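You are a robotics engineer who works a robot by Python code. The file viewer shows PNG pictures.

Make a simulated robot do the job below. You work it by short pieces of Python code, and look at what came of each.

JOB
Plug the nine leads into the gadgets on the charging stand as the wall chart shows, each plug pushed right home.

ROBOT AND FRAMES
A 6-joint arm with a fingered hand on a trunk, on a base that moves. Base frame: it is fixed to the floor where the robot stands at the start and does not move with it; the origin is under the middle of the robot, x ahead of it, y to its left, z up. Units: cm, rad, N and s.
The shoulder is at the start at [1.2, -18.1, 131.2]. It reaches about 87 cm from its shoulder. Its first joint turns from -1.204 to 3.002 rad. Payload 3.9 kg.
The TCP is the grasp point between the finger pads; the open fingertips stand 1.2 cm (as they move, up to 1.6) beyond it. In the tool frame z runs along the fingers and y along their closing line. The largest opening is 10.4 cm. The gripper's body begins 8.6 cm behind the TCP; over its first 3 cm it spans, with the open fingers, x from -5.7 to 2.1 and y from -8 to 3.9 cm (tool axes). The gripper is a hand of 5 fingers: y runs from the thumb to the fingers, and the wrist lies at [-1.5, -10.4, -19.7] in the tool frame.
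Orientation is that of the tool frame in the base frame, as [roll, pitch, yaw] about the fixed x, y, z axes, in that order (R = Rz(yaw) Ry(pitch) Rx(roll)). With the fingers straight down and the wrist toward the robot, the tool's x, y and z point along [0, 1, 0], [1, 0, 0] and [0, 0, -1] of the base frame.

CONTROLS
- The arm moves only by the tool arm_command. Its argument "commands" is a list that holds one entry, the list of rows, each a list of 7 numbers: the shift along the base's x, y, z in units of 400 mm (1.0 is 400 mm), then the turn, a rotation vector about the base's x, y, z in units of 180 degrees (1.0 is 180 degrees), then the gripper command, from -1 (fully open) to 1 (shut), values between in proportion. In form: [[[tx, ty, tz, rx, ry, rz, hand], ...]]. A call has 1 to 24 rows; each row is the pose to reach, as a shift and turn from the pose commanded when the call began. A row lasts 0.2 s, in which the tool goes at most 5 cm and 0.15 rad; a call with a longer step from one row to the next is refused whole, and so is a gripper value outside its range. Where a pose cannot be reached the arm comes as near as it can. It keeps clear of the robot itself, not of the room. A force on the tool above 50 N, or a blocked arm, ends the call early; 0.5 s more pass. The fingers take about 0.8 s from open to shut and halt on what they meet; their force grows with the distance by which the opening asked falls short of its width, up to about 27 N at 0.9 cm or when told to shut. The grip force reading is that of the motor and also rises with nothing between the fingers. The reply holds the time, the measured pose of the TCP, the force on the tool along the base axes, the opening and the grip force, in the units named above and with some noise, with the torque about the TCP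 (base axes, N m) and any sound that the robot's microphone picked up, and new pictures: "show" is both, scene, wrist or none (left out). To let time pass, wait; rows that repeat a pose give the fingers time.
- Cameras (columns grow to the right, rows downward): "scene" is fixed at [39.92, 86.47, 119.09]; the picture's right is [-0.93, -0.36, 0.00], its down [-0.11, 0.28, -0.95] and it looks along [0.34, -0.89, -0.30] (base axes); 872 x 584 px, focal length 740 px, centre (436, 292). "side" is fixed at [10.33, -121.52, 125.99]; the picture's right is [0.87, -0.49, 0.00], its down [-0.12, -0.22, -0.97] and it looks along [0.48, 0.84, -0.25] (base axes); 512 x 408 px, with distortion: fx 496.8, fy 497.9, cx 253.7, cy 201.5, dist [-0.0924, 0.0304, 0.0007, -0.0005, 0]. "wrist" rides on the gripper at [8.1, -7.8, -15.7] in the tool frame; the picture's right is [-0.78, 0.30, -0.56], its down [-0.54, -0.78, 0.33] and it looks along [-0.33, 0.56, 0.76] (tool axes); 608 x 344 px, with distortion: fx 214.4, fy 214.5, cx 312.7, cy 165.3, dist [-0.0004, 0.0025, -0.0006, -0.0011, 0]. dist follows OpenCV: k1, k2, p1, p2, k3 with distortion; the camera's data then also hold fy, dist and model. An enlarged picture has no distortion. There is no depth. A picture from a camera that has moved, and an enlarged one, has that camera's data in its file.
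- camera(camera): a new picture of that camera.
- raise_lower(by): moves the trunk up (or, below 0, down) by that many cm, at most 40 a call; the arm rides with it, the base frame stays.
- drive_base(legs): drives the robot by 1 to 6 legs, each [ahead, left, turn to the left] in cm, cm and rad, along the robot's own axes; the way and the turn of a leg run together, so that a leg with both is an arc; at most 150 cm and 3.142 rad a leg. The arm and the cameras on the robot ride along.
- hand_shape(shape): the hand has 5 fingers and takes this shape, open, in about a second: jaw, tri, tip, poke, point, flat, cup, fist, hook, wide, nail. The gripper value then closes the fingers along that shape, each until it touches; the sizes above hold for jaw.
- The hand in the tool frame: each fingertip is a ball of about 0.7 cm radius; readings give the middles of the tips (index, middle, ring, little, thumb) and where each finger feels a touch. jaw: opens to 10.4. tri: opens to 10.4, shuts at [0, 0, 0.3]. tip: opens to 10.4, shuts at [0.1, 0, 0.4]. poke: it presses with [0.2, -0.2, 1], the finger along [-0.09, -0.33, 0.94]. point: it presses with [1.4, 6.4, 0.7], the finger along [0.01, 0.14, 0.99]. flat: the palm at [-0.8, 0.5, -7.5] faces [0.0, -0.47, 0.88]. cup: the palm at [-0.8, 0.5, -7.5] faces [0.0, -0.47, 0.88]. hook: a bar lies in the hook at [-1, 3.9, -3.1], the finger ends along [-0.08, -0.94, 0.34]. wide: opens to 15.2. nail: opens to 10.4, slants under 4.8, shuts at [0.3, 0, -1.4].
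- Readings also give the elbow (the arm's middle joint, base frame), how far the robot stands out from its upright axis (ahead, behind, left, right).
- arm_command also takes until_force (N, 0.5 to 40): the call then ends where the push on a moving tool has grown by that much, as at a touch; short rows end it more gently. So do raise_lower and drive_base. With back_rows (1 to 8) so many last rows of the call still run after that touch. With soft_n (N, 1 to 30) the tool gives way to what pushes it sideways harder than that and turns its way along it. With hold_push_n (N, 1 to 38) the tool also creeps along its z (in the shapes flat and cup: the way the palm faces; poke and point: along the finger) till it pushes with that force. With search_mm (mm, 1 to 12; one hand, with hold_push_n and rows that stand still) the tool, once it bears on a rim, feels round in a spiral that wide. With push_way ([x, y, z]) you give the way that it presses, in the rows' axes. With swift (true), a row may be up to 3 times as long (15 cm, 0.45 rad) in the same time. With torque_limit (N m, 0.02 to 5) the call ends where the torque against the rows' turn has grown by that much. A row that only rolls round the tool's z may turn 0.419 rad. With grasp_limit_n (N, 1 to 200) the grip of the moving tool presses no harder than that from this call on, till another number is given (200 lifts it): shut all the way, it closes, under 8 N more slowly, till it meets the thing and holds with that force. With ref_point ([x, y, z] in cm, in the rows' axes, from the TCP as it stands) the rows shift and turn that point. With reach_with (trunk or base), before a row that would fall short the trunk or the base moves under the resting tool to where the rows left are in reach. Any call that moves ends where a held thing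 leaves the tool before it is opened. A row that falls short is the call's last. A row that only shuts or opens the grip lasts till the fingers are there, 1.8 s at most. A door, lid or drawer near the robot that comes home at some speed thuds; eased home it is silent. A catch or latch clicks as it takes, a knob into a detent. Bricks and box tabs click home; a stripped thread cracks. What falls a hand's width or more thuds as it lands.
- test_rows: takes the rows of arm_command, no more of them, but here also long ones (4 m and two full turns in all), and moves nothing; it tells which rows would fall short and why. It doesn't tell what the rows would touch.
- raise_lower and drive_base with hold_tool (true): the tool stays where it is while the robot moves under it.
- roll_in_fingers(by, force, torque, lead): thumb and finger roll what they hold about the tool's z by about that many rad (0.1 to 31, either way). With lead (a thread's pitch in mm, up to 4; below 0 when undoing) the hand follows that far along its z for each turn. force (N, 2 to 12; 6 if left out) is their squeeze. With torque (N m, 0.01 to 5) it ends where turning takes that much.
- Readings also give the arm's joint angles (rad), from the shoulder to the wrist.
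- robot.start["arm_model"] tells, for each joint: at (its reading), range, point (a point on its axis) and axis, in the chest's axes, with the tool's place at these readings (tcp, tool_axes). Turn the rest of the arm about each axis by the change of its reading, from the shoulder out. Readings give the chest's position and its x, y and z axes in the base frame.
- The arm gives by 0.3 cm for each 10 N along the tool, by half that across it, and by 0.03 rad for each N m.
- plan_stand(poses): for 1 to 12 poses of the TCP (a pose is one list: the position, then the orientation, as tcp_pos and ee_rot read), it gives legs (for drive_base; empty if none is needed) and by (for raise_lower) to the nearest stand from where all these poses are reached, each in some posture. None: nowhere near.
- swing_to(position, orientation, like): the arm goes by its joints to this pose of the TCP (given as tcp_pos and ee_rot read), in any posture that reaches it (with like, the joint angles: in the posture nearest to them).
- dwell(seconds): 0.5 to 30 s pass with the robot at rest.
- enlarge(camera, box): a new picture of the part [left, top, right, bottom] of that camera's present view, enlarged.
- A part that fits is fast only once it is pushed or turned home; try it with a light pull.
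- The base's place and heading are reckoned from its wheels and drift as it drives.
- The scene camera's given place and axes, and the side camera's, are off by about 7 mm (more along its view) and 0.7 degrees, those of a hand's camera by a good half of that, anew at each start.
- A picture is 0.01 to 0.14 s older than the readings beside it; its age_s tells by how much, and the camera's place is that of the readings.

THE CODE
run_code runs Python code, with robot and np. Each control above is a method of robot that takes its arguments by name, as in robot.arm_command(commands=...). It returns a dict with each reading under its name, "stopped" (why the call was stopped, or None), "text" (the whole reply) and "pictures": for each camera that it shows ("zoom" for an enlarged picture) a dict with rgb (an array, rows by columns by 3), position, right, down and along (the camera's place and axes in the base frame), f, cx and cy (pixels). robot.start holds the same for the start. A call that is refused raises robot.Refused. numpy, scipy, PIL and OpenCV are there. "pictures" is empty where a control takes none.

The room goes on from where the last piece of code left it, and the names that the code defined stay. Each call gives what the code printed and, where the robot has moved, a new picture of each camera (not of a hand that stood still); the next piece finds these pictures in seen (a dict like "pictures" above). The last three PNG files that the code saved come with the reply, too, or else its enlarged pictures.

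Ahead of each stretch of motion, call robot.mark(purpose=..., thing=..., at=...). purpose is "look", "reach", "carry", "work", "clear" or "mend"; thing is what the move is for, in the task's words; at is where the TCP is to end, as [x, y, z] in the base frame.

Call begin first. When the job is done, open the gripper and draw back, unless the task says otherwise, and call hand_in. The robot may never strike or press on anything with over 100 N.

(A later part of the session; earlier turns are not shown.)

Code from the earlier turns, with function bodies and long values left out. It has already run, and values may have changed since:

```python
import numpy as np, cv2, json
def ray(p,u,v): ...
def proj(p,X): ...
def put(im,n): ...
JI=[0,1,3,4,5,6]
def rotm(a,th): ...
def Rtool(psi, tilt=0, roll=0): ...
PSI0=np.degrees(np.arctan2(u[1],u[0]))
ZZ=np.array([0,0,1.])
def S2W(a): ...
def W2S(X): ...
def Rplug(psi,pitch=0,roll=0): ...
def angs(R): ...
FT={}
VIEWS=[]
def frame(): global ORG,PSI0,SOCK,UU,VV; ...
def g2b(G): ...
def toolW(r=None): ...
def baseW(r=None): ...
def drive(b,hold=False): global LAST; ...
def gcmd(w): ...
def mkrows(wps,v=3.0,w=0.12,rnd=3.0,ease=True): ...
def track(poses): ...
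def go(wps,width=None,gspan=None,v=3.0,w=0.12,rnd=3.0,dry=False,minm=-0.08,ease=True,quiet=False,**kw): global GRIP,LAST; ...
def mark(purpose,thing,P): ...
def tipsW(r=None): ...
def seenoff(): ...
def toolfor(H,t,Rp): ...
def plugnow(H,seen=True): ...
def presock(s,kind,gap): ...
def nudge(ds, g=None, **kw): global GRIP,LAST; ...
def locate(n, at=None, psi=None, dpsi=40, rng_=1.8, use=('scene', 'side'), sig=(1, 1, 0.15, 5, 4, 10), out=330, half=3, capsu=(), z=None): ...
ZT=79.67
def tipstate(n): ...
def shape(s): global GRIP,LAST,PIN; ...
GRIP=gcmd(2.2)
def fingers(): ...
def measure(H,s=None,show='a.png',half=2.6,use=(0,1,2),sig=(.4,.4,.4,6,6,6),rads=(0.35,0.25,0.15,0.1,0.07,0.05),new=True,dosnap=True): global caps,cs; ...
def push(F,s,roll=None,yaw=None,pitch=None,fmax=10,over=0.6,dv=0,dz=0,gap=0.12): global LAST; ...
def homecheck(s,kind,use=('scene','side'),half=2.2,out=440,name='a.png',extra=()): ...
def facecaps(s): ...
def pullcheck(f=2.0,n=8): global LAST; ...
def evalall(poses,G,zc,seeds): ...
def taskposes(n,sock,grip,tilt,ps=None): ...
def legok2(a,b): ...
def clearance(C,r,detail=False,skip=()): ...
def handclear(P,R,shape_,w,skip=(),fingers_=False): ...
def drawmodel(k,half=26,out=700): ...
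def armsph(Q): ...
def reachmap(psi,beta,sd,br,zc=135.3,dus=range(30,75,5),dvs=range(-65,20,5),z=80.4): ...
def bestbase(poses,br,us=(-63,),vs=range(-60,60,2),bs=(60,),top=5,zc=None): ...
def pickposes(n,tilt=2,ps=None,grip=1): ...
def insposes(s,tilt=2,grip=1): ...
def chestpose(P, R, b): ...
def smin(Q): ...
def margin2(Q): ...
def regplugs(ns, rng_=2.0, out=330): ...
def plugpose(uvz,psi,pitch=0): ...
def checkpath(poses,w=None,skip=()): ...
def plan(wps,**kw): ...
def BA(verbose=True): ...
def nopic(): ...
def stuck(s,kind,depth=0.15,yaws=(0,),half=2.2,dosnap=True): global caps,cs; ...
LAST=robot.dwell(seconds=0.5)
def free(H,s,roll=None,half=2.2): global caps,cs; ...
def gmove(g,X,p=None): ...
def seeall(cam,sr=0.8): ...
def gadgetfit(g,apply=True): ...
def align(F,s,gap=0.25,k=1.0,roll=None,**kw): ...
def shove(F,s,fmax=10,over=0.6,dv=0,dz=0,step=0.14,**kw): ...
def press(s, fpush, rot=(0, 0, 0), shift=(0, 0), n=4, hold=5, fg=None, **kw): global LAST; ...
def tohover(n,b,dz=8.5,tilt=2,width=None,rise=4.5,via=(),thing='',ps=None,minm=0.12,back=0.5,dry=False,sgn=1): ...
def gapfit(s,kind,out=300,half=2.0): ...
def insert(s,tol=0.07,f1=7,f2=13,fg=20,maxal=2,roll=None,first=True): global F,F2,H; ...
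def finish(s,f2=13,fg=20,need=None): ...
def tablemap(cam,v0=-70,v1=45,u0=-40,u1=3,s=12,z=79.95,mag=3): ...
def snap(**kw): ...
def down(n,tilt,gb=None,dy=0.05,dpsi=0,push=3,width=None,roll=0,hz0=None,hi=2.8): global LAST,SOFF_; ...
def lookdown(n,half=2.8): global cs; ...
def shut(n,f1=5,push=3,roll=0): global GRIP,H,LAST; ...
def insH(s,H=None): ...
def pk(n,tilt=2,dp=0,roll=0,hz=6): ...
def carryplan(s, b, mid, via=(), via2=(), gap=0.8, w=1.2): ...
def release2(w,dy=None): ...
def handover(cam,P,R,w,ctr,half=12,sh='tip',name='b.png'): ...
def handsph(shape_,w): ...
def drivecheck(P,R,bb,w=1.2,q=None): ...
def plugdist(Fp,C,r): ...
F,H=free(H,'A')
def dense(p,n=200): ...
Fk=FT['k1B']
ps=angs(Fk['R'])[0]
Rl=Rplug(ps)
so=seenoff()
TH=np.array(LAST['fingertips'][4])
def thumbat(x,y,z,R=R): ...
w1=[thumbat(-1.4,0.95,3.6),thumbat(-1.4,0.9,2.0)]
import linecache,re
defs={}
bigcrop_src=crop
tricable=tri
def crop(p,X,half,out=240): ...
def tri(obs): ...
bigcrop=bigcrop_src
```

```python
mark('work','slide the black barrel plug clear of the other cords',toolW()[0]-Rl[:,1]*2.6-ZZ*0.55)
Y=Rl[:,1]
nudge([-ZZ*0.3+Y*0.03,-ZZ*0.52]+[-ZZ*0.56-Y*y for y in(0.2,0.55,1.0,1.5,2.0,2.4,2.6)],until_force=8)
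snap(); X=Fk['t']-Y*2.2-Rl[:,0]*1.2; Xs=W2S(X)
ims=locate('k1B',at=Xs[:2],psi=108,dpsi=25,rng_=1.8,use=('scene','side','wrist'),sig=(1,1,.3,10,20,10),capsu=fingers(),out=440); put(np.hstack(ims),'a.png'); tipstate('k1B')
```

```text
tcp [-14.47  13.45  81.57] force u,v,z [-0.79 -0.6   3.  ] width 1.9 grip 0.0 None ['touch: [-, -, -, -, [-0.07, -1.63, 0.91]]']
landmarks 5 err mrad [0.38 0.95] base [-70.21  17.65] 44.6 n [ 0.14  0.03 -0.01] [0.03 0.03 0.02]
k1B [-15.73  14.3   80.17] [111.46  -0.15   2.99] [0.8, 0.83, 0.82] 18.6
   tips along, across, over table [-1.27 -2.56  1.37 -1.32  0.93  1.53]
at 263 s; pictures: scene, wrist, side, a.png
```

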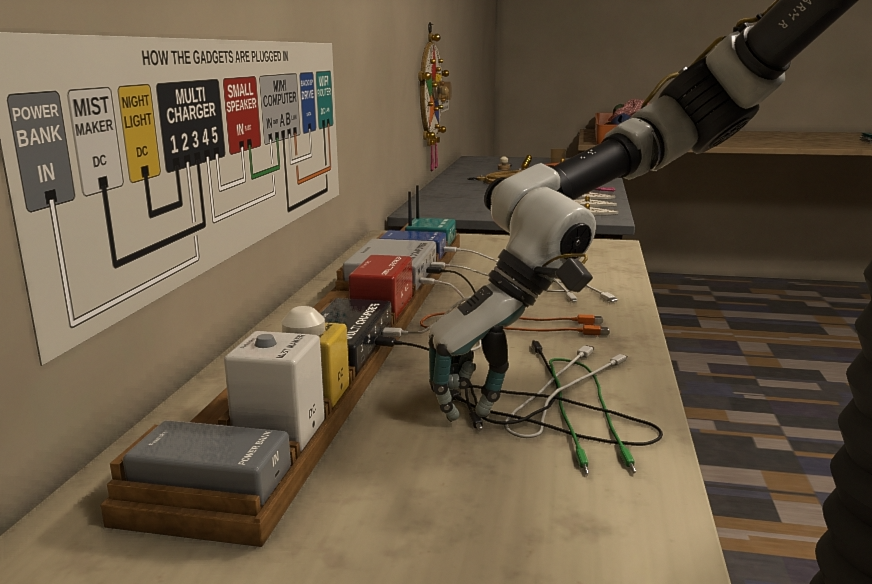

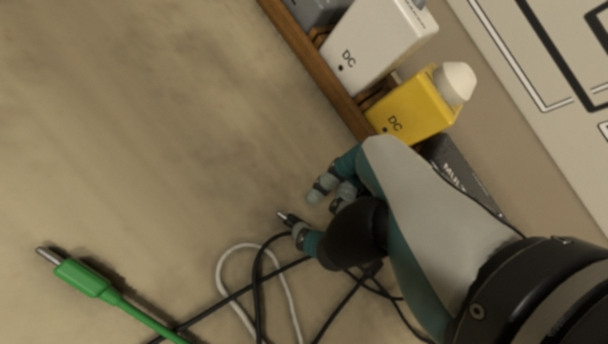

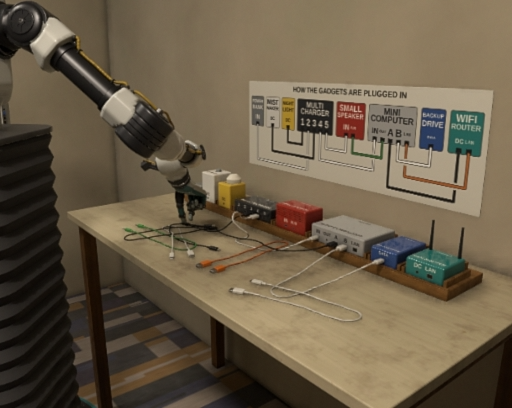

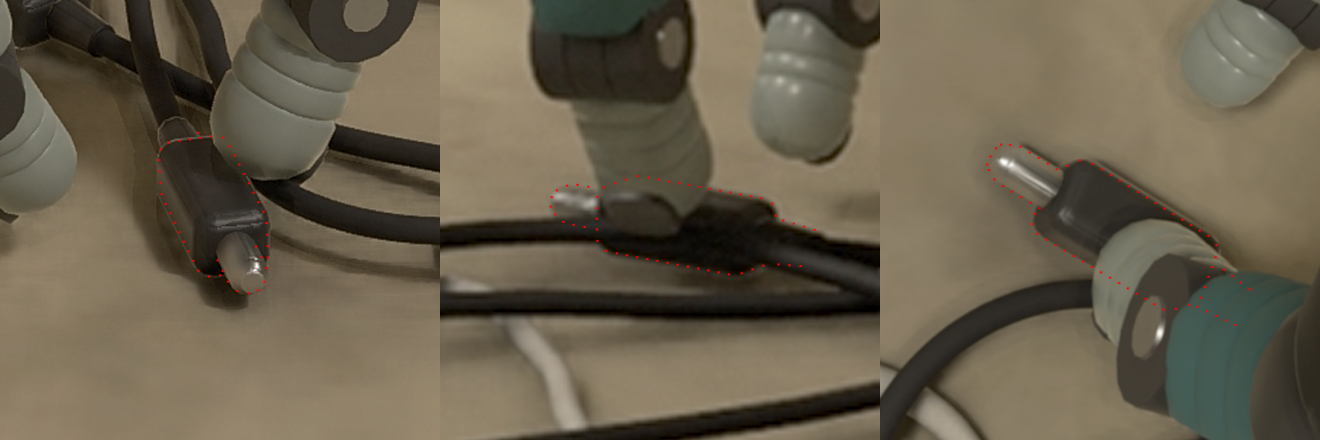

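```python
Fk=FT['k1B']; ps=angs(Fk['R'])[0]; Rl=Rplug(ps); Y=Rl[:,1]
mark('work','draw the other cord off the black barrel plug',toolW()[0]+Y*0.85)
nudge([Y*0.3-ZZ*0.1,Y*0.6-ZZ*0.3,Y*0.8-ZZ*0.38,Y*0.9-ZZ*0.38,Y*0.9-ZZ*0.38,Y*0.9-ZZ*0.38],g=[gcmd(w) for w in(2.0,2.0,2.6,3.3,4.0,4.0)])
lookdown('k1B',half=3.5)
```

```text
tcp [-15.18  13.11  81.06] force u,v,z [0.11 0.09 0.21] width 4.07 grip 0.0 None []
landmarks 6 err mrad [0.1  0.23] base [-70.23  17.64] 44.6 n [-0.01  0.05  0.04] [-0.06 -0.06  0.04]
   tips along, across, over table [-1.13 -2.69  0.97 -1.32  2.86  1.11]
at 265 s; pictures: scene, wrist, side, a.png
```

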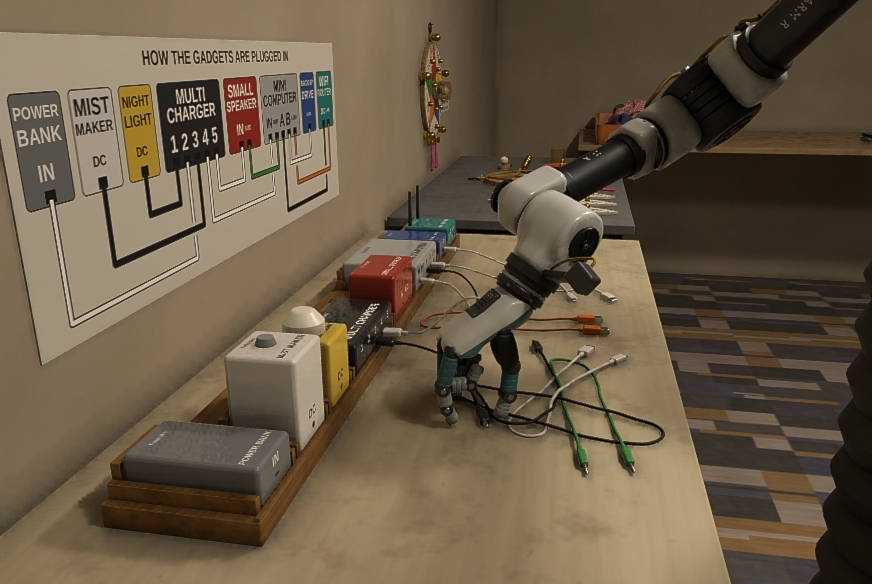

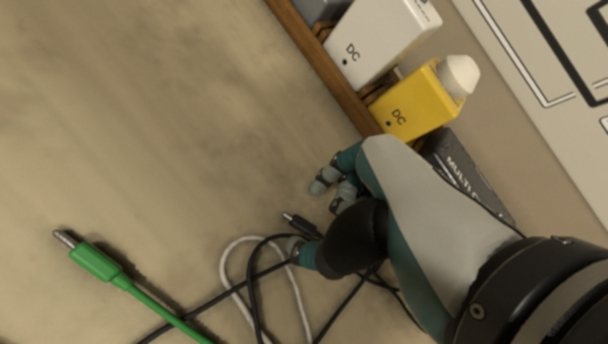

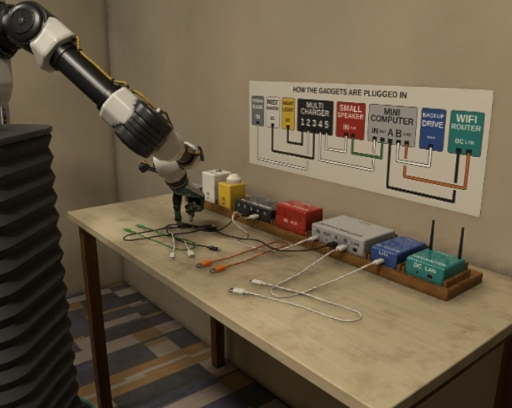

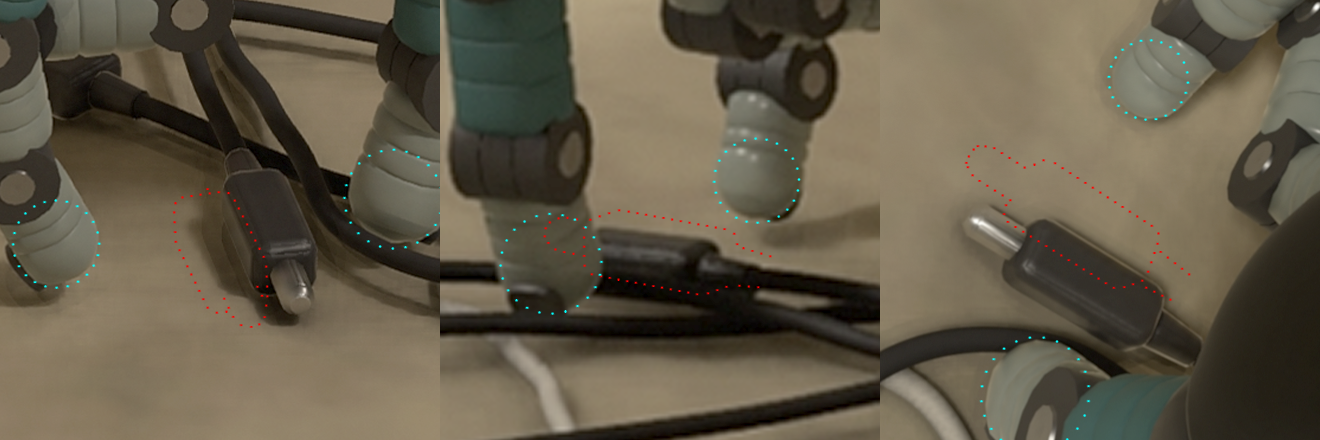

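```python
Xs=W2S(Fk['t']-Rl[:,0]*1.2+Y*0.9)
ims=locate('k1B',at=Xs[:2],psi=112,dpsi=15,rng_=0.8,use=('scene','side','wrist'),sig=(1,1,.3,10,20,10),capsu=fingers(),out=440); tipstate('k1B')
cw,sw,iw=bigcrop('wrist',FT['k1B']['t'],5,700); csn,ss,isn=bigcrop('scene',FT['k1B']['t'],5,700)
put(np.hstack(ims),'a.png'); put(np.hstack([iw,isn]),'b.png')
```

```text
k1B [-16.4   13.63  80.17] [109.85  -4.25   0.89] [0.83, 0.84, 0.92] 18.4
   tips along, across, over table [-0.66 -3.58  0.97 -0.99  1.96  1.11]
at 265 s; pictures: a.png, b.png
```

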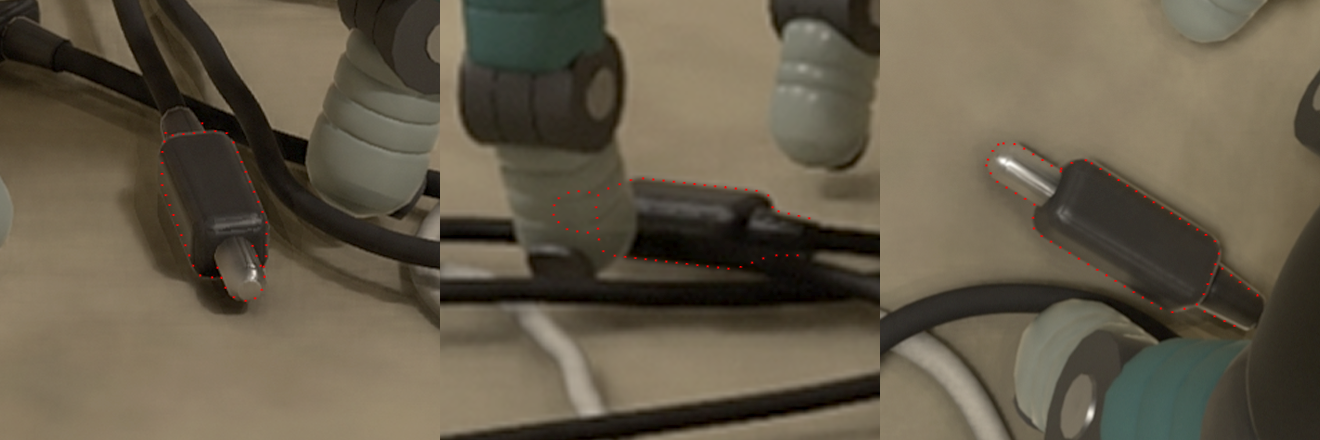

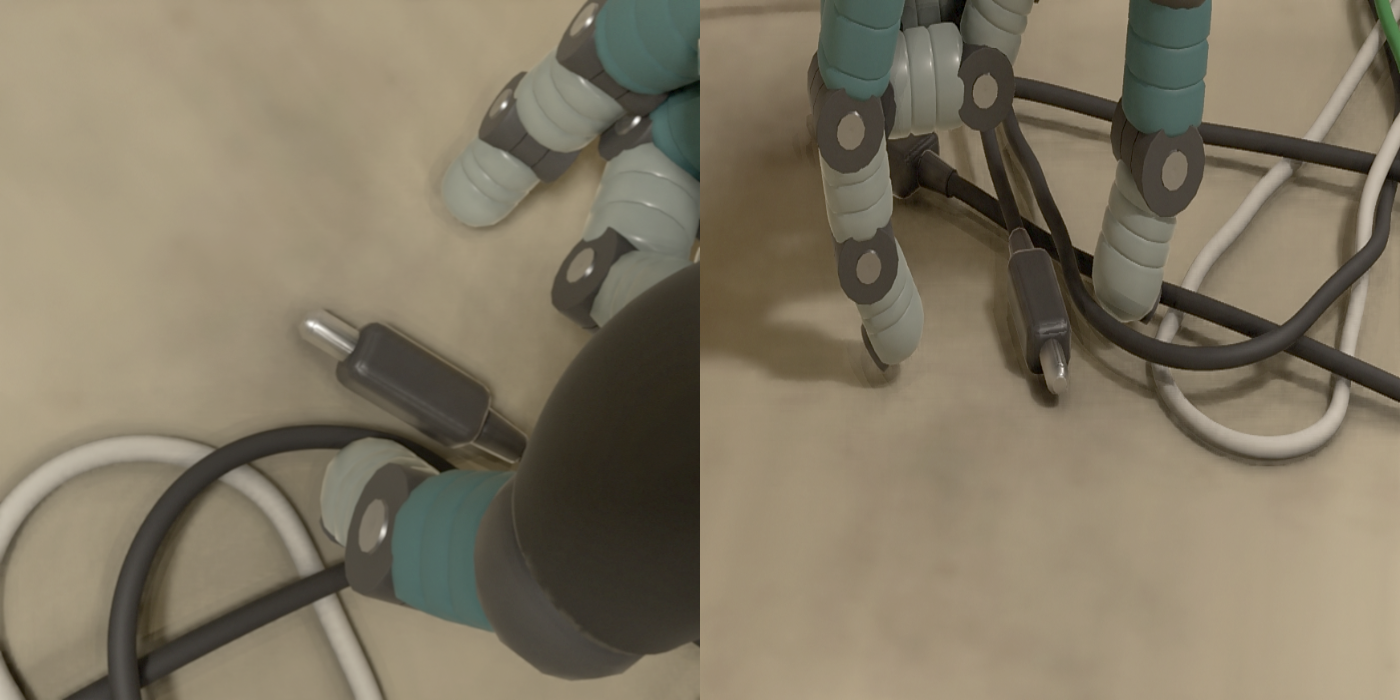

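```python
k3c=tricable(cw,sw,[(125,680),(125,600),(150,525),(200,470),(260,443),(330,436),(400,440),(445,462)],csn,ss,[(330,170),(355,230),(378,295),(420,335),(480,358),(540,355),(590,335),(630,290),(680,245)],16)
k2c=tricable(cw,sw,[(150,668),(250,618),(345,574)],csn,ss,[(250,185),(320,228),(390,262),(470,295),(560,332),(690,388)],6)
Fk=FT['k1B']; ps=angs(Fk['R'])[0]; Rl=Rplug(ps)
for nm,Cc in(('k3',k3c),('k2',k2c)):
    L=(Cc-Fk['t'])@Rl; L[:,2]=Cc[:,2]-ZT; print(nm); print(L.round(2))
def onplane(c,s,pts,z):
    out=[]
    for a in np.array(pts)*s:
        d=np.array(c['along'])+np.array(c['right'])*(a[0]-c['cx'])/c['f']+np.array(c['down'])*(a[1]-c['cy'])/c['f']; o=np.array(c['position']); out.append(o+d*(z-o[2])/d[2])
    return np.array(out)
print('w1',((onplane(cw,sw,[(20,510),(80,462),(150,448),(230,470),(290,535),(320,600)],ZT+0.2)-Fk['t'])@Rl).round(2))
print('k2 rear',((onplane(csn,ss,[(250,185),(320,228),(390,262),(470,295)],ZT+0.4)-Fk['t'])@Rl).round(2)); nopic()
```

```text
k3
[[ 0.97  5.62  0.84]
 [ 1.21  5.32  0.88]
 [ 1.43  4.98  0.92]
 [ 1.59  4.62  0.96]
 [ 1.68  4.23  0.94]
 [ 1.69  3.82  0.94]
 [ 1.61  3.4   0.9 ]
 [ 1.44  2.97  0.86]
 [ 1.17  2.55  0.8 ]
 [ 0.81  2.18  0.76]
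 [ 0.39  1.85  0.72]
 [-0.09  1.55  0.68]
 [-0.59  1.26  0.68]
 [-1.1   1.02  0.72]
 [-1.62  0.88  0.8 ]
 [-2.22  0.85  0.78]]
k2
[[ 0.64  5.35  0.56]
 [ 0.27  4.92  0.56]
 [-0.13  4.48  0.56]
 [-0.55  4.03  0.56]
 [-1.    3.55  0.54]
 [-1.48  3.05  0.52]]
w1 [[ 3.21  4.39 -0.3 ]
 [ 2.84  3.49 -0.3 ]
 [ 2.05  2.85 -0.3 ]
 [ 0.8   2.54 -0.3 ]
 [-0.53  2.9  -0.3 ]
 [-1.42  3.48 -0.3 ]]
k2 rear [[-6.35 -1.16 -0.1 ]
 [-4.49  0.24 -0.1 ]
 [-3.01  1.66 -0.1 ]
 [-1.56  3.3  -0.1 ]]
at 265 s; pictures: z.png
```

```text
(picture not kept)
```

```python
so=seenoff(); R=Rtool(ps,2,-1); TH=np.array([0.03,-1.72,0.3])
def thumbat(x,y,z,R=R,TH=TH):
    X=Fk['t']+Rl[:,0]*x+Rl[:,1]*y; X[2]=ZT+z; return (X-R@TH-so,R)
P0,R0=toolW()
w1=[(P0+ZZ*1.1,R0),thumbat(1.3,1.2,2.1),thumbat(1.3,1.2,0.92),thumbat(0.3,1.5,0.9),thumbat(-1.5,1.6,0.9)]
plan(w1,w=1.9)
mark('reach','black lead: barrel plug (for router DC)',w1[-1][0])
go(w1,v=0.55,w=0.08,rnd=0.4,quiet=True,width=1.9,gspan=(0.8,1.8))
Xs=W2S(Fk['t']-Rl[:,0]*1.2); snap()
ims=locate('k1B',at=Xs[:2],psi=110,dpsi=15,rng_=0.8,use=('scene','side','wrist'),sig=(1,1,.3,10,20,10),capsu=fingers(),out=440); lookdown('k1B',half=3.2); print(LAST.get('touch'),LAST['ft_force'])
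```

```text
rows 6 margin 0.13 at 2 arm clear 9.0 hand clear (2.59, -1, [0.1, 3.0, -2.1]) at 3 end q [-0.33  0.87  1.6  -2.68  0.68 -2.44]
   off target [-0.01 -0.12 -0.07] [-0.05 -0.24  0.02]
landmarks 9 err mrad [0.12 0.31] base [-70.24  17.64] 44.6 n [-0.09  0.06  0.02] [ 0.02  0.07 -0.04]
k1B [-16.5   13.38  80.18] [110.87  -4.09   0.48] [0.76, 0.52, 0.92] 16.0
landmarks 9 err mrad [0.1  0.21] base [-70.26  17.64] 44.6 n [-0.08  0.05  0.02] [ 0.01  0.05 -0.04]
   tips along, across, over table [-1.34 -1.88  0.83 -1.29  1.41  1.02]
None [-0.4, 0.2, -0.3]
at 268 s; pictures: scene, wrist, side, a.png
```

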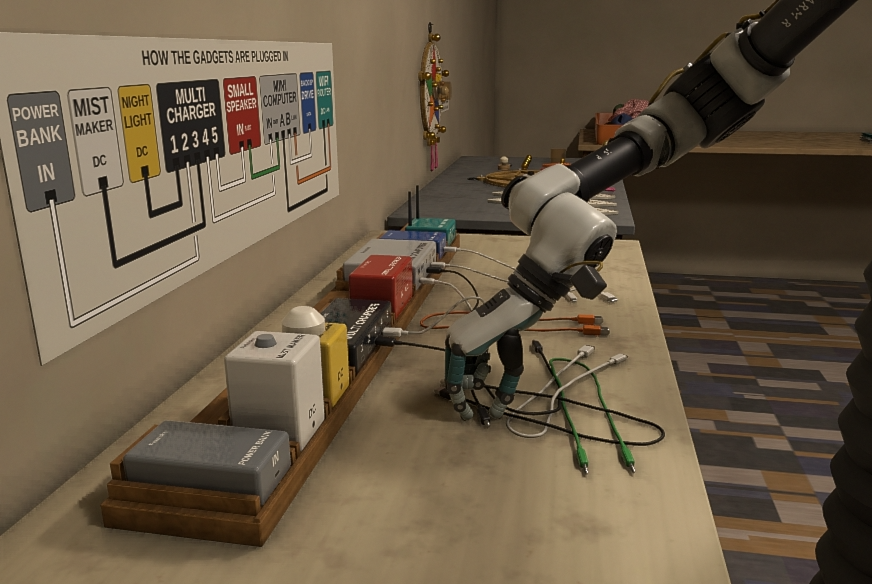

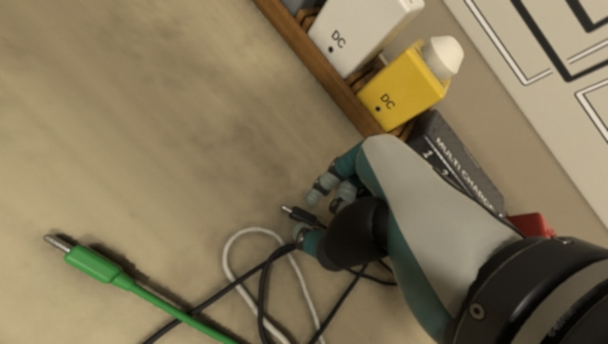

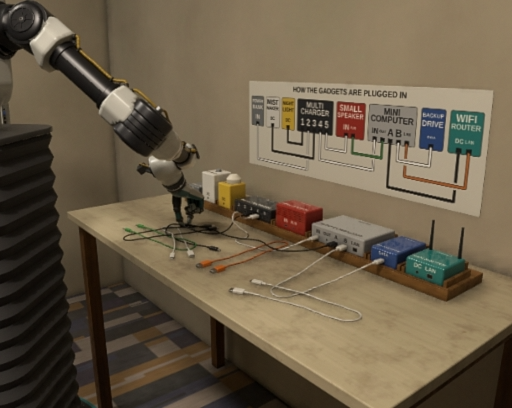

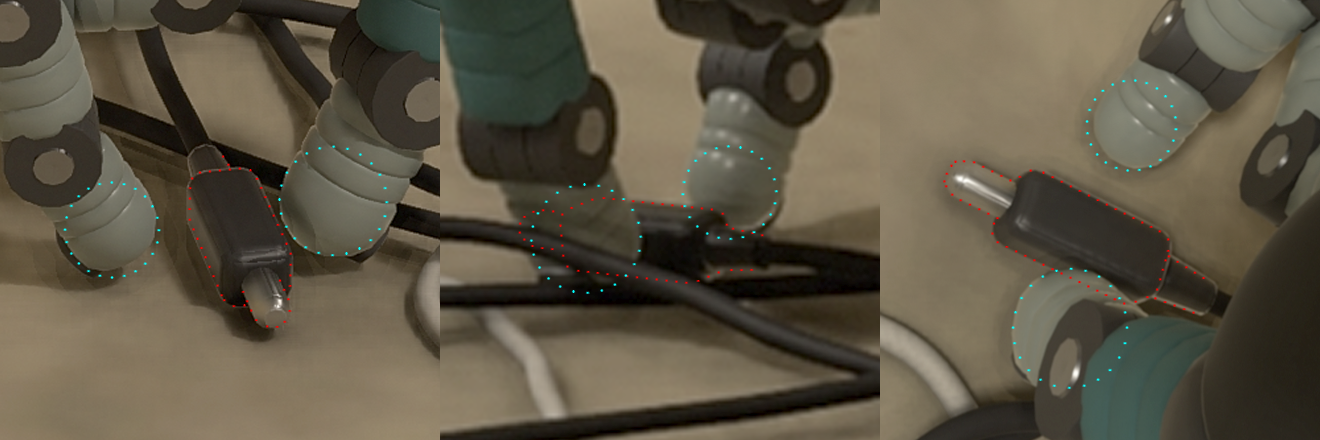

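```python
Fk=FT['k1B']; ps=angs(Fk['R'])[0]; Rl=Rplug(ps); P0,R0=toolW(); SOFF_=seenoff()
go([(P0-Rl[:,0]*0.25+Rl[:,1]*0.22-ZZ*0.08,rotm(Rl[:,0],np.radians(-1.5))@R0)],v=0.3,w=0.05,ease=False,quiet=True)
for i in range(2):
    LAST=robot.arm_command(commands=[[[0,0,0,0,0,0,GRIP]]*3],hold_push_n=3.5,push_way=[0,0,-1]); print(LAST['ft_force'],(tipsW()[[0,4]]+SOFF_)[:,2]-ZT,LAST.get('touch'))
    if LAST['ft_force'][2]>2: break
shut('k1B',f1=8,push=3.5); print(LAST['finger_force'])
lookdown('k1B')
```

```text
off target [-0.1   0.09  0.12] [-0.05  0.05  0.01]
[0.1, 1.0, 1.9] [0.99 0.97] [None, None, None, None, [0.42, -2.03, 1.29]]
[-0.1, 1.3, 3.1] [0.97 0.87] [None, None, None, None, [0.34, -2.2, 1.19]]
   shut: width 0.01 tips [0.11 0.73 0.48] [-0.04 -1.27  0.39] over table [0.72 0.72] touch [[0.14, 0.3, 0.48], None, None, None, [0.08, -0.91, 0.55]] in hand [ 1.58 -0.23  0.71]
7.3
landmarks 9 err mrad [0.1  0.26] base [-70.24  17.65] 44.6 n [ 0.02 -0.01  0.06] [-0.04 -0.03 -0.01]
   tips along, across, over table [-1.51 -0.77  0.82 -1.63  1.23  0.82]
at 273 s; pictures: scene, wrist, side, a.png
```

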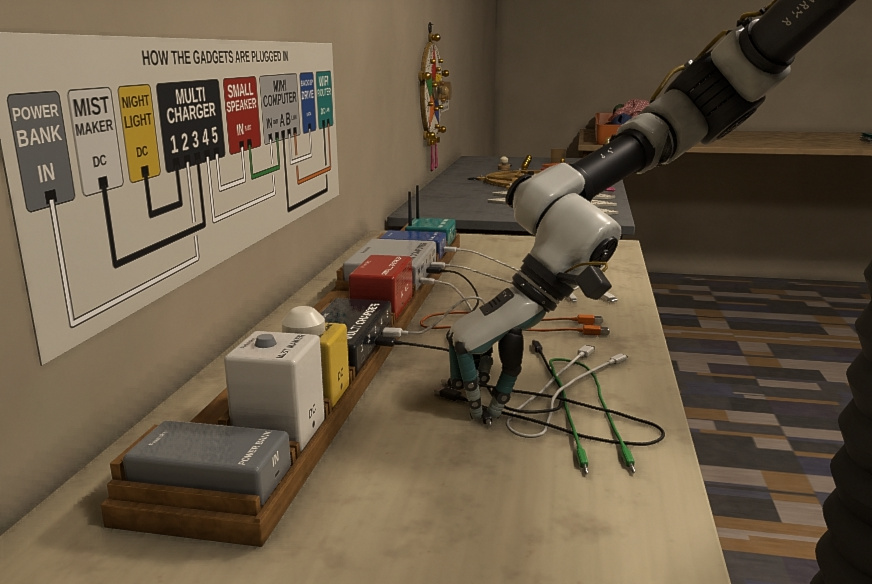

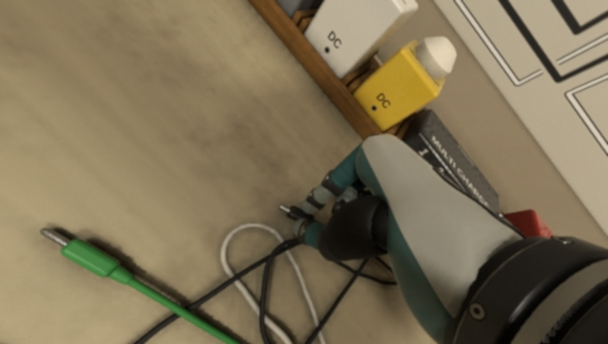

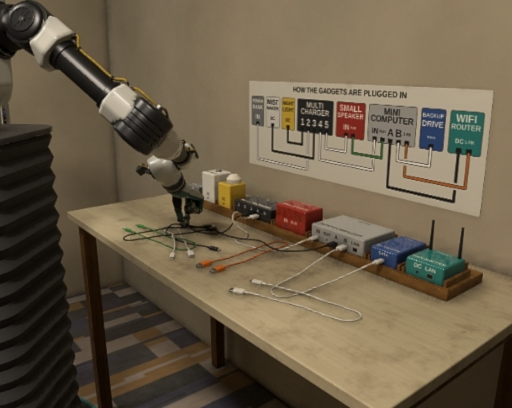

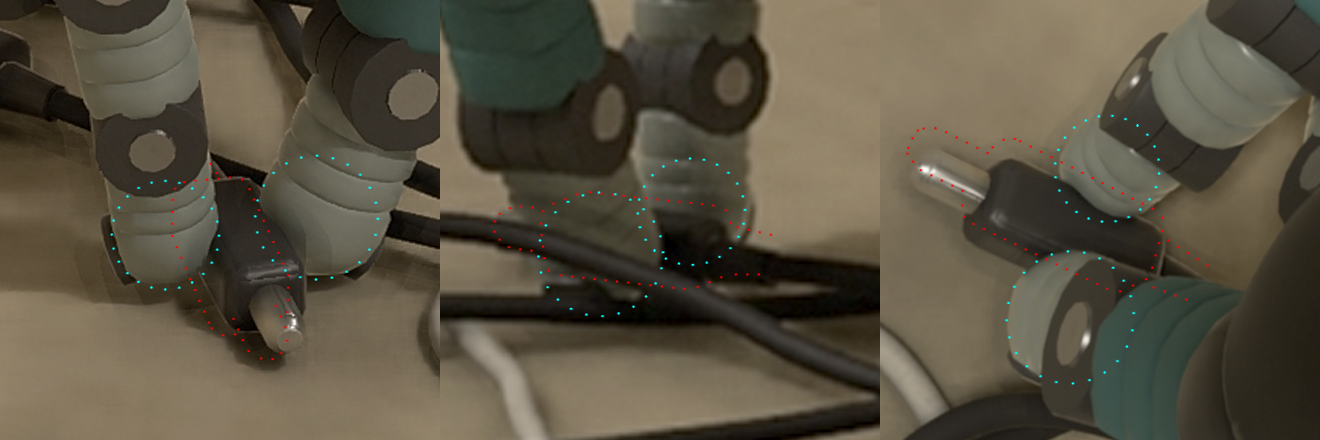

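```python
mark('carry','black lead: barrel plug to router DC',toolfor(H,presock('rDC','D',0.8),Rplug(PSI0))[0])
nudge([ZZ*z for z in(0.3,0.8,1.6,2.6,3.5,4.0)],grasp_limit_n=11)
F,H=measure(H); print(LAST['fingertips'][0],LAST['fingertips'][4])
o=bestbase(insH('rDC'),'B',us=(-63,-66,-69),vs=range(-60,-10,2),bs=(40,45,52,60,69),top=14)
```

```text
tcp [-15.85  11.79  84.87] force u,v,z [ 0.48 -0.17  0.5 ] width 0.01 grip 11.0 None ['touch: [[0.1, 0.33, 0.48], -, -, -, [0.04, -0.77, 0.37]]']
landmarks 9 err mrad [0.07 0.4 ] base [-70.26  17.63] 44.6 n [-0.01 -0.02 -0.1 ] [ 0.05 -0.03 -0.05]
plug [-16.74  13.12  84.06] yaw,pitch,roll [114.14  -2.38   2.48] q [0.81, 0.82, 0.94] | in hand [ 1.49 -0.37  0.84] moved [-0.09 -0.14  0.13] [ 1.88 -1.57  3.35]
[0.11, 0.73, 0.48] [-0.04, -1.27, 0.39]
   [-69. -42.  69.] 0.47 [-0.44  1.19  1.04 -2.24  1.48 -0.66] [-0.51  1.3   1.04 -2.12  1.47 -0.68]
   [-63. -36.  60.] 0.46 [-0.52  1.21  1.28 -2.29  1.5  -0.57] [-0.61  1.36  1.28 -2.13  1.46 -0.56]
   [-66. -44.  69.] 0.46 [-0.49  1.2   1.18 -2.22  1.53 -0.54] [-0.58  1.33  1.18 -2.07  1.49 -0.54]
   [-66. -32.  60.] 0.43 [-0.54  1.23  1.12 -2.25  1.39 -0.69] [-0.63  1.36  1.12 -2.09  1.36 -0.7 ]
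   [-66. -34.  60.] 0.43 [-0.47  1.2   1.14 -2.31  1.46 -0.69] [-0.53  1.32  1.14 -2.18  1.44 -0.7 ]
   [-69. -40.  69.] 0.43 [-0.52  1.22  1.03 -2.18  1.42 -0.66] [-0.62  1.34  1.03 -2.02  1.39 -0.67]
   [-63. -24.  52.] 0.42 [-0.56  1.25  1.15 -2.3   1.33 -0.75] [-0.65  1.38  1.16 -2.14  1.29 -0.75]
   [-69. -44.  69.] 0.42 [-0.36  1.16  1.04 -2.31  1.54 -0.67] [-0.4   1.26  1.04 -2.2   1.54 -0.69]
   [-63. -38.  60.] 0.41 [-0.44  1.17  1.29 -2.35  1.57 -0.58] [-0.5   1.29  1.3  -2.22  1.55 -0.58]
   [-66. -46.  69.] 0.4 [-0.4   1.16  1.18 -2.29  1.6  -0.55] [-0.46  1.27  1.18 -2.17  1.58 -0.56]
   [-63. -46.  69.] 0.4 [-0.51  1.19  1.3  -2.23  1.59 -0.44] [-0.6   1.34  1.31 -2.06  1.53 -0.43]
   [-63. -26.  52.] 0.4 [-0.5   1.22  1.18 -2.35  1.39 -0.74] [-0.57  1.34  1.19 -2.21  1.38 -0.75]
   [-66. -36.  60.] 0.38 [-0.39  1.17  1.15 -2.37  1.52 -0.69] [-0.43  1.27  1.16 -2.26  1.52 -0.7 ]
   [-69. -30.  60.] 0.37 [-0.43  1.2   0.95 -2.31  1.36 -0.84] [-0.48  1.29  0.95 -2.2   1.37 -0.86]
at 274 s; pictures: scene, wrist, side, a.png
```

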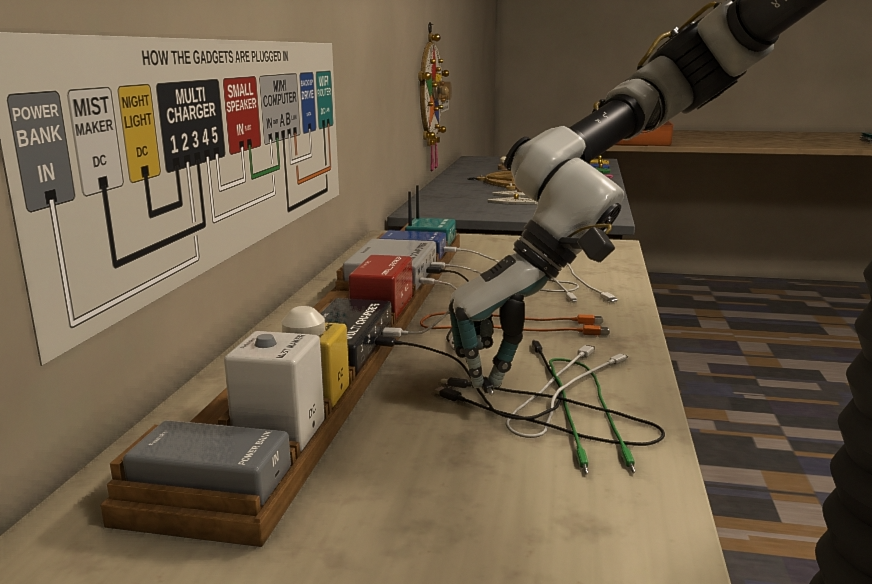

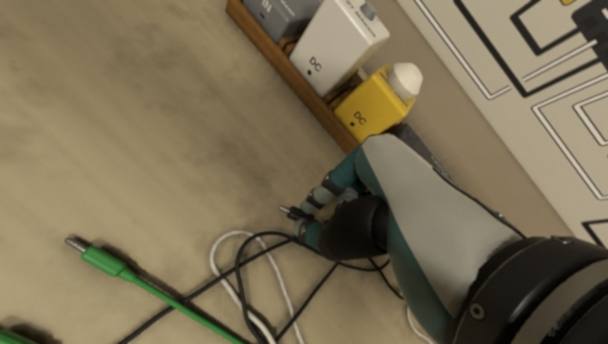

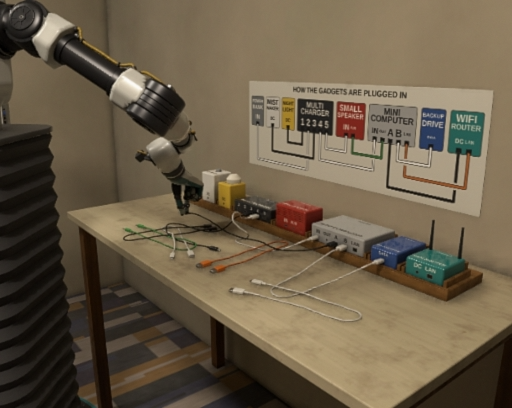

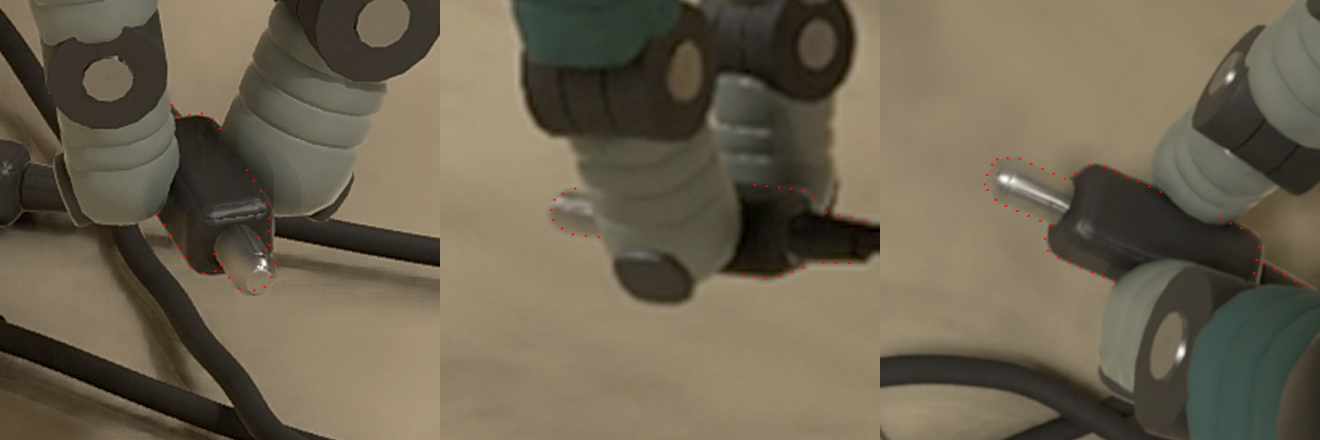

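```python
for b,mid,via in [((-66,-32,60),((-12,-44,z),ps_),[((-16,11,z-1),95)]) for z in(88.5,91) for ps_ in(20,40)]:
    print(b,mid); w1,w2,bb=carryplan('rDC',b,mid,via=via,via2=[((-8,-56.5,86),5)]); drivecheck(*w1[-1],bb)
nopic()
```

```text
(-66, -32, 60) ((-12, -44, 88.5), 20)
before the drive the plug is at [-21.38  -8.27  88.5 ]
   rows 18 margin -0.06 at 5 arm clear 9.0 hand clear (7.14, -1, [0.1, 2.7, -2.1]) at 0 end q [-0.58  1.3   1.8  -2.39  1.68 -0.44]
whole margin -9.0 at 21 of 29 end 0.5 [-0.38  1.18  1.   -2.36  1.43 -0.81]
   drive clear (9.0, -1, [-22.9, -8.6, 89.3]) | mid [-17.7, -26.8, 89.3] end [-13.4, -44.7, 89.3]
(-66, -32, 60) ((-12, -44, 88.5), 40)
before the drive the plug is at [-21.38  -8.27  88.5 ]
   rows 15 margin -0.05 at 5 arm clear 9.0 hand clear (7.15, -1, [0.1, 2.7, -2.1]) at 0 end q [-0.85  1.54  1.91 -2.44  1.4  -0.4 ]
whole margin -9.0 at 16 of 26 end 0.5 [-0.38  1.18  1.   -2.36  1.43 -0.81]
   drive clear (9.0, -1, [-22.7, -9.1, 89.3]) | mid [-17.4, -27.3, 89.3] end [-13.1, -45.1, 89.3]
(-66, -32, 60) ((-12, -44, 91), 20)
before the drive the plug is at [-21.38  -8.27  91.  ]
   rows 19 margin 0.01 at 5 arm clear 9.0 hand clear (7.37, -1, [0.1, 2.7, -2.1]) at 0 end q [-0.7   1.5   1.84 -2.22  1.57 -0.31]
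whole margin -9.0 at 18 of 29 end -0.55 [-1.7   1.99  0.97 -1.02  0.74 -0.73]
   drive clear (9.0, -1, [-22.9, -8.6, 91.8]) | mid [-17.7, -26.8, 91.8] end [-13.4, -44.7, 91.8]
(-66, -32, 60) ((-12, -44, 91), 40)
before the drive the plug is at [-21.38  -8.27  91.  ]
   rows 16 margin -9.0 at 12 arm clear 9.0 hand clear (7.37, -1, [0.1, 2.7, -2.1]) at 0 end q [-0.91  1.71  1.96 -2.3   1.34 -0.3 ]
whole margin -9.0 at 12 of 26 end 0.5 [-0.38  1.18  1.   -2.36  1.43 -0.81]
   drive clear (9.0, -1, [-22.7, -9.1, 91.8]) | mid [-17.4, -27.3, 91.8] end [-13.1, -45.1, 91.8]
at 274 s; pictures: z.png
```

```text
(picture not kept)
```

```python
import time
def carrysearch(s,bases,N=200,post_u=(-16,-9),post_dv=(-2,22),zr=(87,89.5),psr=(0,60),seed=0,end=None,viafrac=True,prebox=None,tmax=60):
    rg=np.random.default_rng(seed); F0=plugnow(H,False); p0=W2S(F0['t']); ps0=angs(F0['R'])[0]-PSI0; vs=W2S(SOCK[s])[1]; res=[]; t0=time.time()
    for i in range(N):
        if time.time()-t0>tmax: break
        b=bases[rg.integers(len(bases))]; bb=g2b(b)[0]; sg=1 if p0[1]>vs else -1
        mid=((rg.uniform(*post_u),vs+sg*rg.uniform(*post_dv),rg.uniform(*zr)),rg.uniform(*psr))
        Pm,Rm=chestpose(*plugpose(*mid),bb); pre=W2S(Pm+Rm@H['t']); pps=mid[1]+np.degrees(baseW()[2]-bb[2])
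        if prebox and not(prebox[0]<pre[0]<prebox[1] and prebox[2]<pre[1]<prebox[3]): continue
        f=rg.uniform(0.1,0.5); g=rg.uniform(0.1,0.7); du=rg.uniform(-2,4)
        via=[((p0[0]+(pre[0]-p0[0])*f+du,p0[1]+(pre[1]-p0[1])*f,max(p0[2],mid[0][2]-1.2)),ps0+(pps-ps0)*g)]
        via2=[((rg.uniform(-9,-6),vs+(mid[0][1]-vs)*0.15,85.6),mid[1]*rg.uniform(0,0.3))]
        w=[plugpose(*via[0]),(Pm,Rm)]+[chestpose(*x,bb) for x in(plugpose(*via2[0]),insH(s)[0],insH(s)[1])]
        ms,qs=track(mkrows(w,3.5,0.2,2.5,False)); res.append((ms.min(),b,mid,via,via2,pre,pps))
    res.sort(key=lambda r:-r[0])
    for r in res[:6]: print(round(r[0],2),r[1],'mid',np.round(r[2][0],1),round(r[2][1]),'via',np.round(r[3][0][0],1),round(r[3][0][1]),'pre',r[5].round(1),round(r[6]))
    print(len(res),'tried'); return res
RS=carrysearch('rDC',[(-69,-42,69),(-63,-36,60),(-66,-32,60),(-63,-24,52),(-69,-30,60),(-66,-21,52)],N=1500,prebox=(-22,-6,-16,16)); nopic()
```

```text
0.01 (-69, -42, 69) mid [-12.3 -42.3  89.5] 41 via [-13.9   4.3  88.3] 81 pre [-18.7  -6.1  89.5] 17
0.01 (-66, -21, 52) mid [-12.  -36.9  89.2] 39 via [-13.9   4.2  88. ] 84 pre [-18.7  -5.1  89.2] 32
0.0 (-66, -21, 52) mid [-12.  -36.3  88.7] 36 via [-13.6   6.9  87.5] 87 pre [-18.6  -4.5  88.7] 28
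-0.0 (-69, -42, 69) mid [-14.1 -36.2  88.8] 43 via [-13.9   6.8  87.6] 94 pre [-17.9   0.2  88.8] 19
-0.0 (-69, -30, 60) mid [ -9.1 -39.9  88.8] 26 via [-14.2   4.2  87.6] 82 pre [-15.2  -7.8  88.8] 10
-0.01 (-69, -30, 60) mid [-14.9 -36.   89.3] 17 via [-14.5   6.5  88.1] 97 pre [-19.7  -2.5  89.3] 2
435 tried
at 274 s; pictures: z.png
```

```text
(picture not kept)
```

```python
print(robot.start['arm_model'])
r=RS[0]; bb=g2b(r[1])[0]
w=[plugpose(*r[3][0]),chestpose(*plugpose(*r[2]),bb)]+[chestpose(*x,bb) for x in(plugpose(*r[4][0]),insH('rDC')[0])]
ms,qs=track(mkrows(w,3.5,0.2,2.5,False))
for m,q in zip(ms,qs): print(round(m,2),q[JI].round(2),smin(q[None]).round(3))
nopic()
```

```text
{'at': [-0.63931, 2.48797, 0.0, 2.51118, 0.25499, -0.73321, 2.31448], 'range': [[-1.15192, 2.96706], [-0.40143, 2.56563], [0.0, 0.0], [0.03491, 2.51327], [-2.86234, 2.86234], [-2.00713, 2.00713], [-3.00197, 3.00197]], 'point': [[3.92, -10.79, 0.14], [3.92, -17.76, 0.16], [8.62, -23.78, 6.5], [21.98, -37.83, 19.53], [25.63, -34.16, 10.8], [31.12, -19.89, -4.34], [34.45, -19.91, -8.71]], 'axis': [[0.0, -1.0, 0.0028], [-0.8028, 0.0017, 0.5962], [0.0, 0.0, 0.0], [0.3625, 0.7953, 0.4859], [0.0908, 0.4887, -0.8677], [0.5847, 0.6791, 0.4437], [0.607, -0.0034, -0.7947]], 'slides': [False, False, False, False, False, False, False], 'tcp': [41.69, -18.48, -24.01], 'tool_axes': [[-0.0002, 1.0, -0.0044], [1.0, 0.0002, 0.0065], [0.0065, -0.0044, -1.0]]}
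0.05 [-0.48  1.14  1.82 -2.81  0.81 -1.86] [0.24]
0.01 [-0.56  1.26  1.87 -2.85  0.91 -1.54] [0.21]
0.02 [-0.63  1.37  1.89 -2.84  1.01 -1.26] [0.17]
0.05 [-0.62  1.37  1.92 -2.81  1.16 -1.13] [0.18]
0.09 [-0.6   1.34  1.93 -2.77  1.3  -1.03] [0.18]
0.15 [-0.58  1.32  1.92 -2.71  1.43 -0.92] [0.18]
0.22 [-0.56  1.3   1.9  -2.64  1.53 -0.81] [0.18]
0.3 [-0.55  1.3   1.86 -2.56  1.61 -0.69] [0.17]
0.39 [-0.58  1.34  1.79 -2.44  1.61 -0.57] [0.16]
0.46 [-0.65  1.38  1.69 -2.34  1.53 -0.49] [0.14]
0.4 [-0.71  1.41  1.58 -2.24  1.45 -0.45] [0.12]
0.4 [-0.74  1.4   1.46 -2.16  1.4  -0.46] [0.12]
0.48 [-0.67  1.33  1.3  -2.14  1.41 -0.52] [0.15]
0.51 [-0.46  1.21  1.06 -2.23  1.49 -0.64] [0.19]
at 274 s; pictures: z.png
```

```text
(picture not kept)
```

```python
def plugpose(uvz,psi,pitch=0,roll=0): return toolfor(H,S2W(uvz),Rplug(PSI0+psi,pitch,roll))
def carrysearch(s,bases,N=200,post_u=(-16,-9),post_dv=(-2,22),zr=(87,89.5),psr=(0,60),seed=0,prebox=None,tmax=60,lean=15,dur=(-2,4),z2=85.6):
    rg=np.random.default_rng(seed); F0=plugnow(H,False); p0=W2S(F0['t']); ps0=angs(F0['R'])[0]-PSI0; ps0=(ps0+200)%360-200; vs=W2S(SOCK[s])[1]; res=[]; t0=time.time()
    for i in range(N):
        if time.time()-t0>tmax: break
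        b=bases[rg.integers(len(bases))]; bb=g2b(b)[0] if b is not None else baseW(); sg=1 if p0[1]>vs else -1
        mid=((rg.uniform(*post_u),vs+sg*rg.uniform(*post_dv),rg.uniform(*zr)),rg.uniform(*psr))
        Pm,Rm=chestpose(*plugpose(*mid),bb); pre=W2S(Pm+Rm@H['t']); pps=mid[1]+np.degrees(baseW()[2]-bb[2])
        if prebox and not(prebox[0]<pre[0]<prebox[1] and prebox[2]<pre[1]<prebox[3]): continue
        f=rg.uniform(0.1,0.5); g=rg.uniform(0.1,0.7); du=rg.uniform(*dur); pt,ro=rg.uniform(-lean,lean,2)
        via=[((p0[0]+(pre[0]-p0[0])*f+du,p0[1]+(pre[1]-p0[1])*f,max(p0[2],mid[0][2]-1.2)),ps0+(pps-ps0)*g,pt,ro)]
        via2=[((rg.uniform(-9,-6),vs+(mid[0][1]-vs)*0.15,z2),mid[1]*rg.uniform(0,0.3))]
        w=[plugpose(*via[0]),(Pm,Rm)]+[chestpose(*x,bb) for x in(plugpose(*via2[0]),insH(s)[0],insH(s)[1])]
        ms,qs=track(mkrows(w,3.5,0.2,2.5,False)); res.append((ms.min(),b,mid,via,via2,pre,pps,min(ms.min(),0.3)-0.002*(abs(pt)+abs(ro))))
    res.sort(key=lambda r:-r[-1])
    for r in res[:6]: print(round(r[0],2),r[1],'mid',np.round(r[2][0],1),round(r[2][1]),'via',np.round(r[3][0][0],1),np.round(r[3][0][1:]),'pre',r[5].round(1),round(r[6]))
    print(len(res),'tried'); return res
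RS=carrysearch('rDC',[(-69,-42,69),(-63,-36,60),(-66,-32,60),(-69,-30,60),(-66,-21,52)],N=4000,prebox=(-21,-6,-16,16),lean=20,tmax=90); nopic()
```

```text
0.28 (-69, -30, 60) mid [-10.9 -39.   87.7] 26 via [-15.2   6.6  86.5] [85.  6. 18.] pre [-16.6  -6.5  87.7] 11
0.21 (-69, -30, 60) mid [ -9.6 -37.9  88.5] 23 via [-13.8   6.1  87.3] [102.   1.   9.] pre [-15.1  -5.7  88.5] 7
0.24 (-69, -30, 60) mid [-14.5 -40.6  87.2] 17 via [-15.6   7.2  86. ] [95. 13. 16.] pre [-20.6  -7.   87.2] 2
0.2 (-69, -42, 69) mid [ -9.7 -46.7  87.6] 41 via [-14.    6.2  86.4] [88. -1. 11.] pre [-18.2 -11.1  87.6] 17
0.22 (-69, -30, 60) mid [-12.8 -38.9  87.5] 25 via [-15.    5.   86.3] [75. -1. 20.] pre [-18.5  -5.9  87.5] 10
0.21 (-69, -42, 69) mid [-13.5 -42.5  87.6] 58 via [-18.4  10.5  86.4] [89. -2. 18.] pre [-20.   -5.8  87.6] 34
595 tried
at 274 s; pictures: z.png
```

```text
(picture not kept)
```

```python
w1,w2,bb=carryplan('rDC',(-69,-30,60),((-10.2,-39,87.9),22),via=[((-15.0,6.6,86.7),85,4,16)],via2=[((-8,-55.5,85.8),4)]); drivecheck(*w1[-1],bb)
go(w1,v=2.0,w=0.12,quiet=True); assert not LAST['stopped']
drive(bb)
F,H2=measure(H)
```

```text
before the drive the plug is at [-15.95  -6.65  87.9 ]
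   rows 19 margin 0.18 at 0 arm clear 9.0 hand clear (6.8, -1, [0.1, 2.7, -2.1]) at 0 end q [-0.34  1.14  1.65 -2.57  1.77 -0.7 ]
whole margin 0.18 at 0 of 31 end 0.41 [-0.24  1.14  0.81 -2.44  1.38 -0.96]
   drive clear (9.0, -1, [-17.5, -7.0, 88.7]) | mid [-14.0, -23.5, 88.7] end [-11.6, -39.8, 88.7]
   off target [ 0.03  0.04 -0.15] [-0.19  0.23 -0.11]
{'clock': 282.4, 'stopped': None, 'tcp_pos': [74.64, -37.56, 88.98], 'ft_force': [-0.1, -1.5, -0.7], 'moment': [0.01, 0.0, 0.03], 'gripper_width': 0.01, 'finger_force': 11.0, 'joint angles': [-0.344, 1.136, 0.0, 1.667, -2.571, 1.789, -0.695]} tips [0.11, 0.73, 0.48] [0.02, -1.34, 0.43]
    ['touch: [[0.07, 0.35, 0.45], -, -, -, [0.05, -0.78, 0.37]]']
base [-68.52 -29.08] 60.0
landmarks 21 err mrad [0.24 2.05] base [-68.72 -29.42] 60.2 n [-0.01  0.01  0.02] [0.   0.01 0.01]
plug [ -9.91 -38.55  87.85] yaw,pitch,roll [20.37 -1.22 -0.9 ] q [0.77, 0.79, 0.93] | in hand [ 1.5  -0.34  0.85] moved [0.01 0.03 0.01] [-0.81  0.88 -1.64]
at 282 s; pictures: scene, wrist, side, a.png
```

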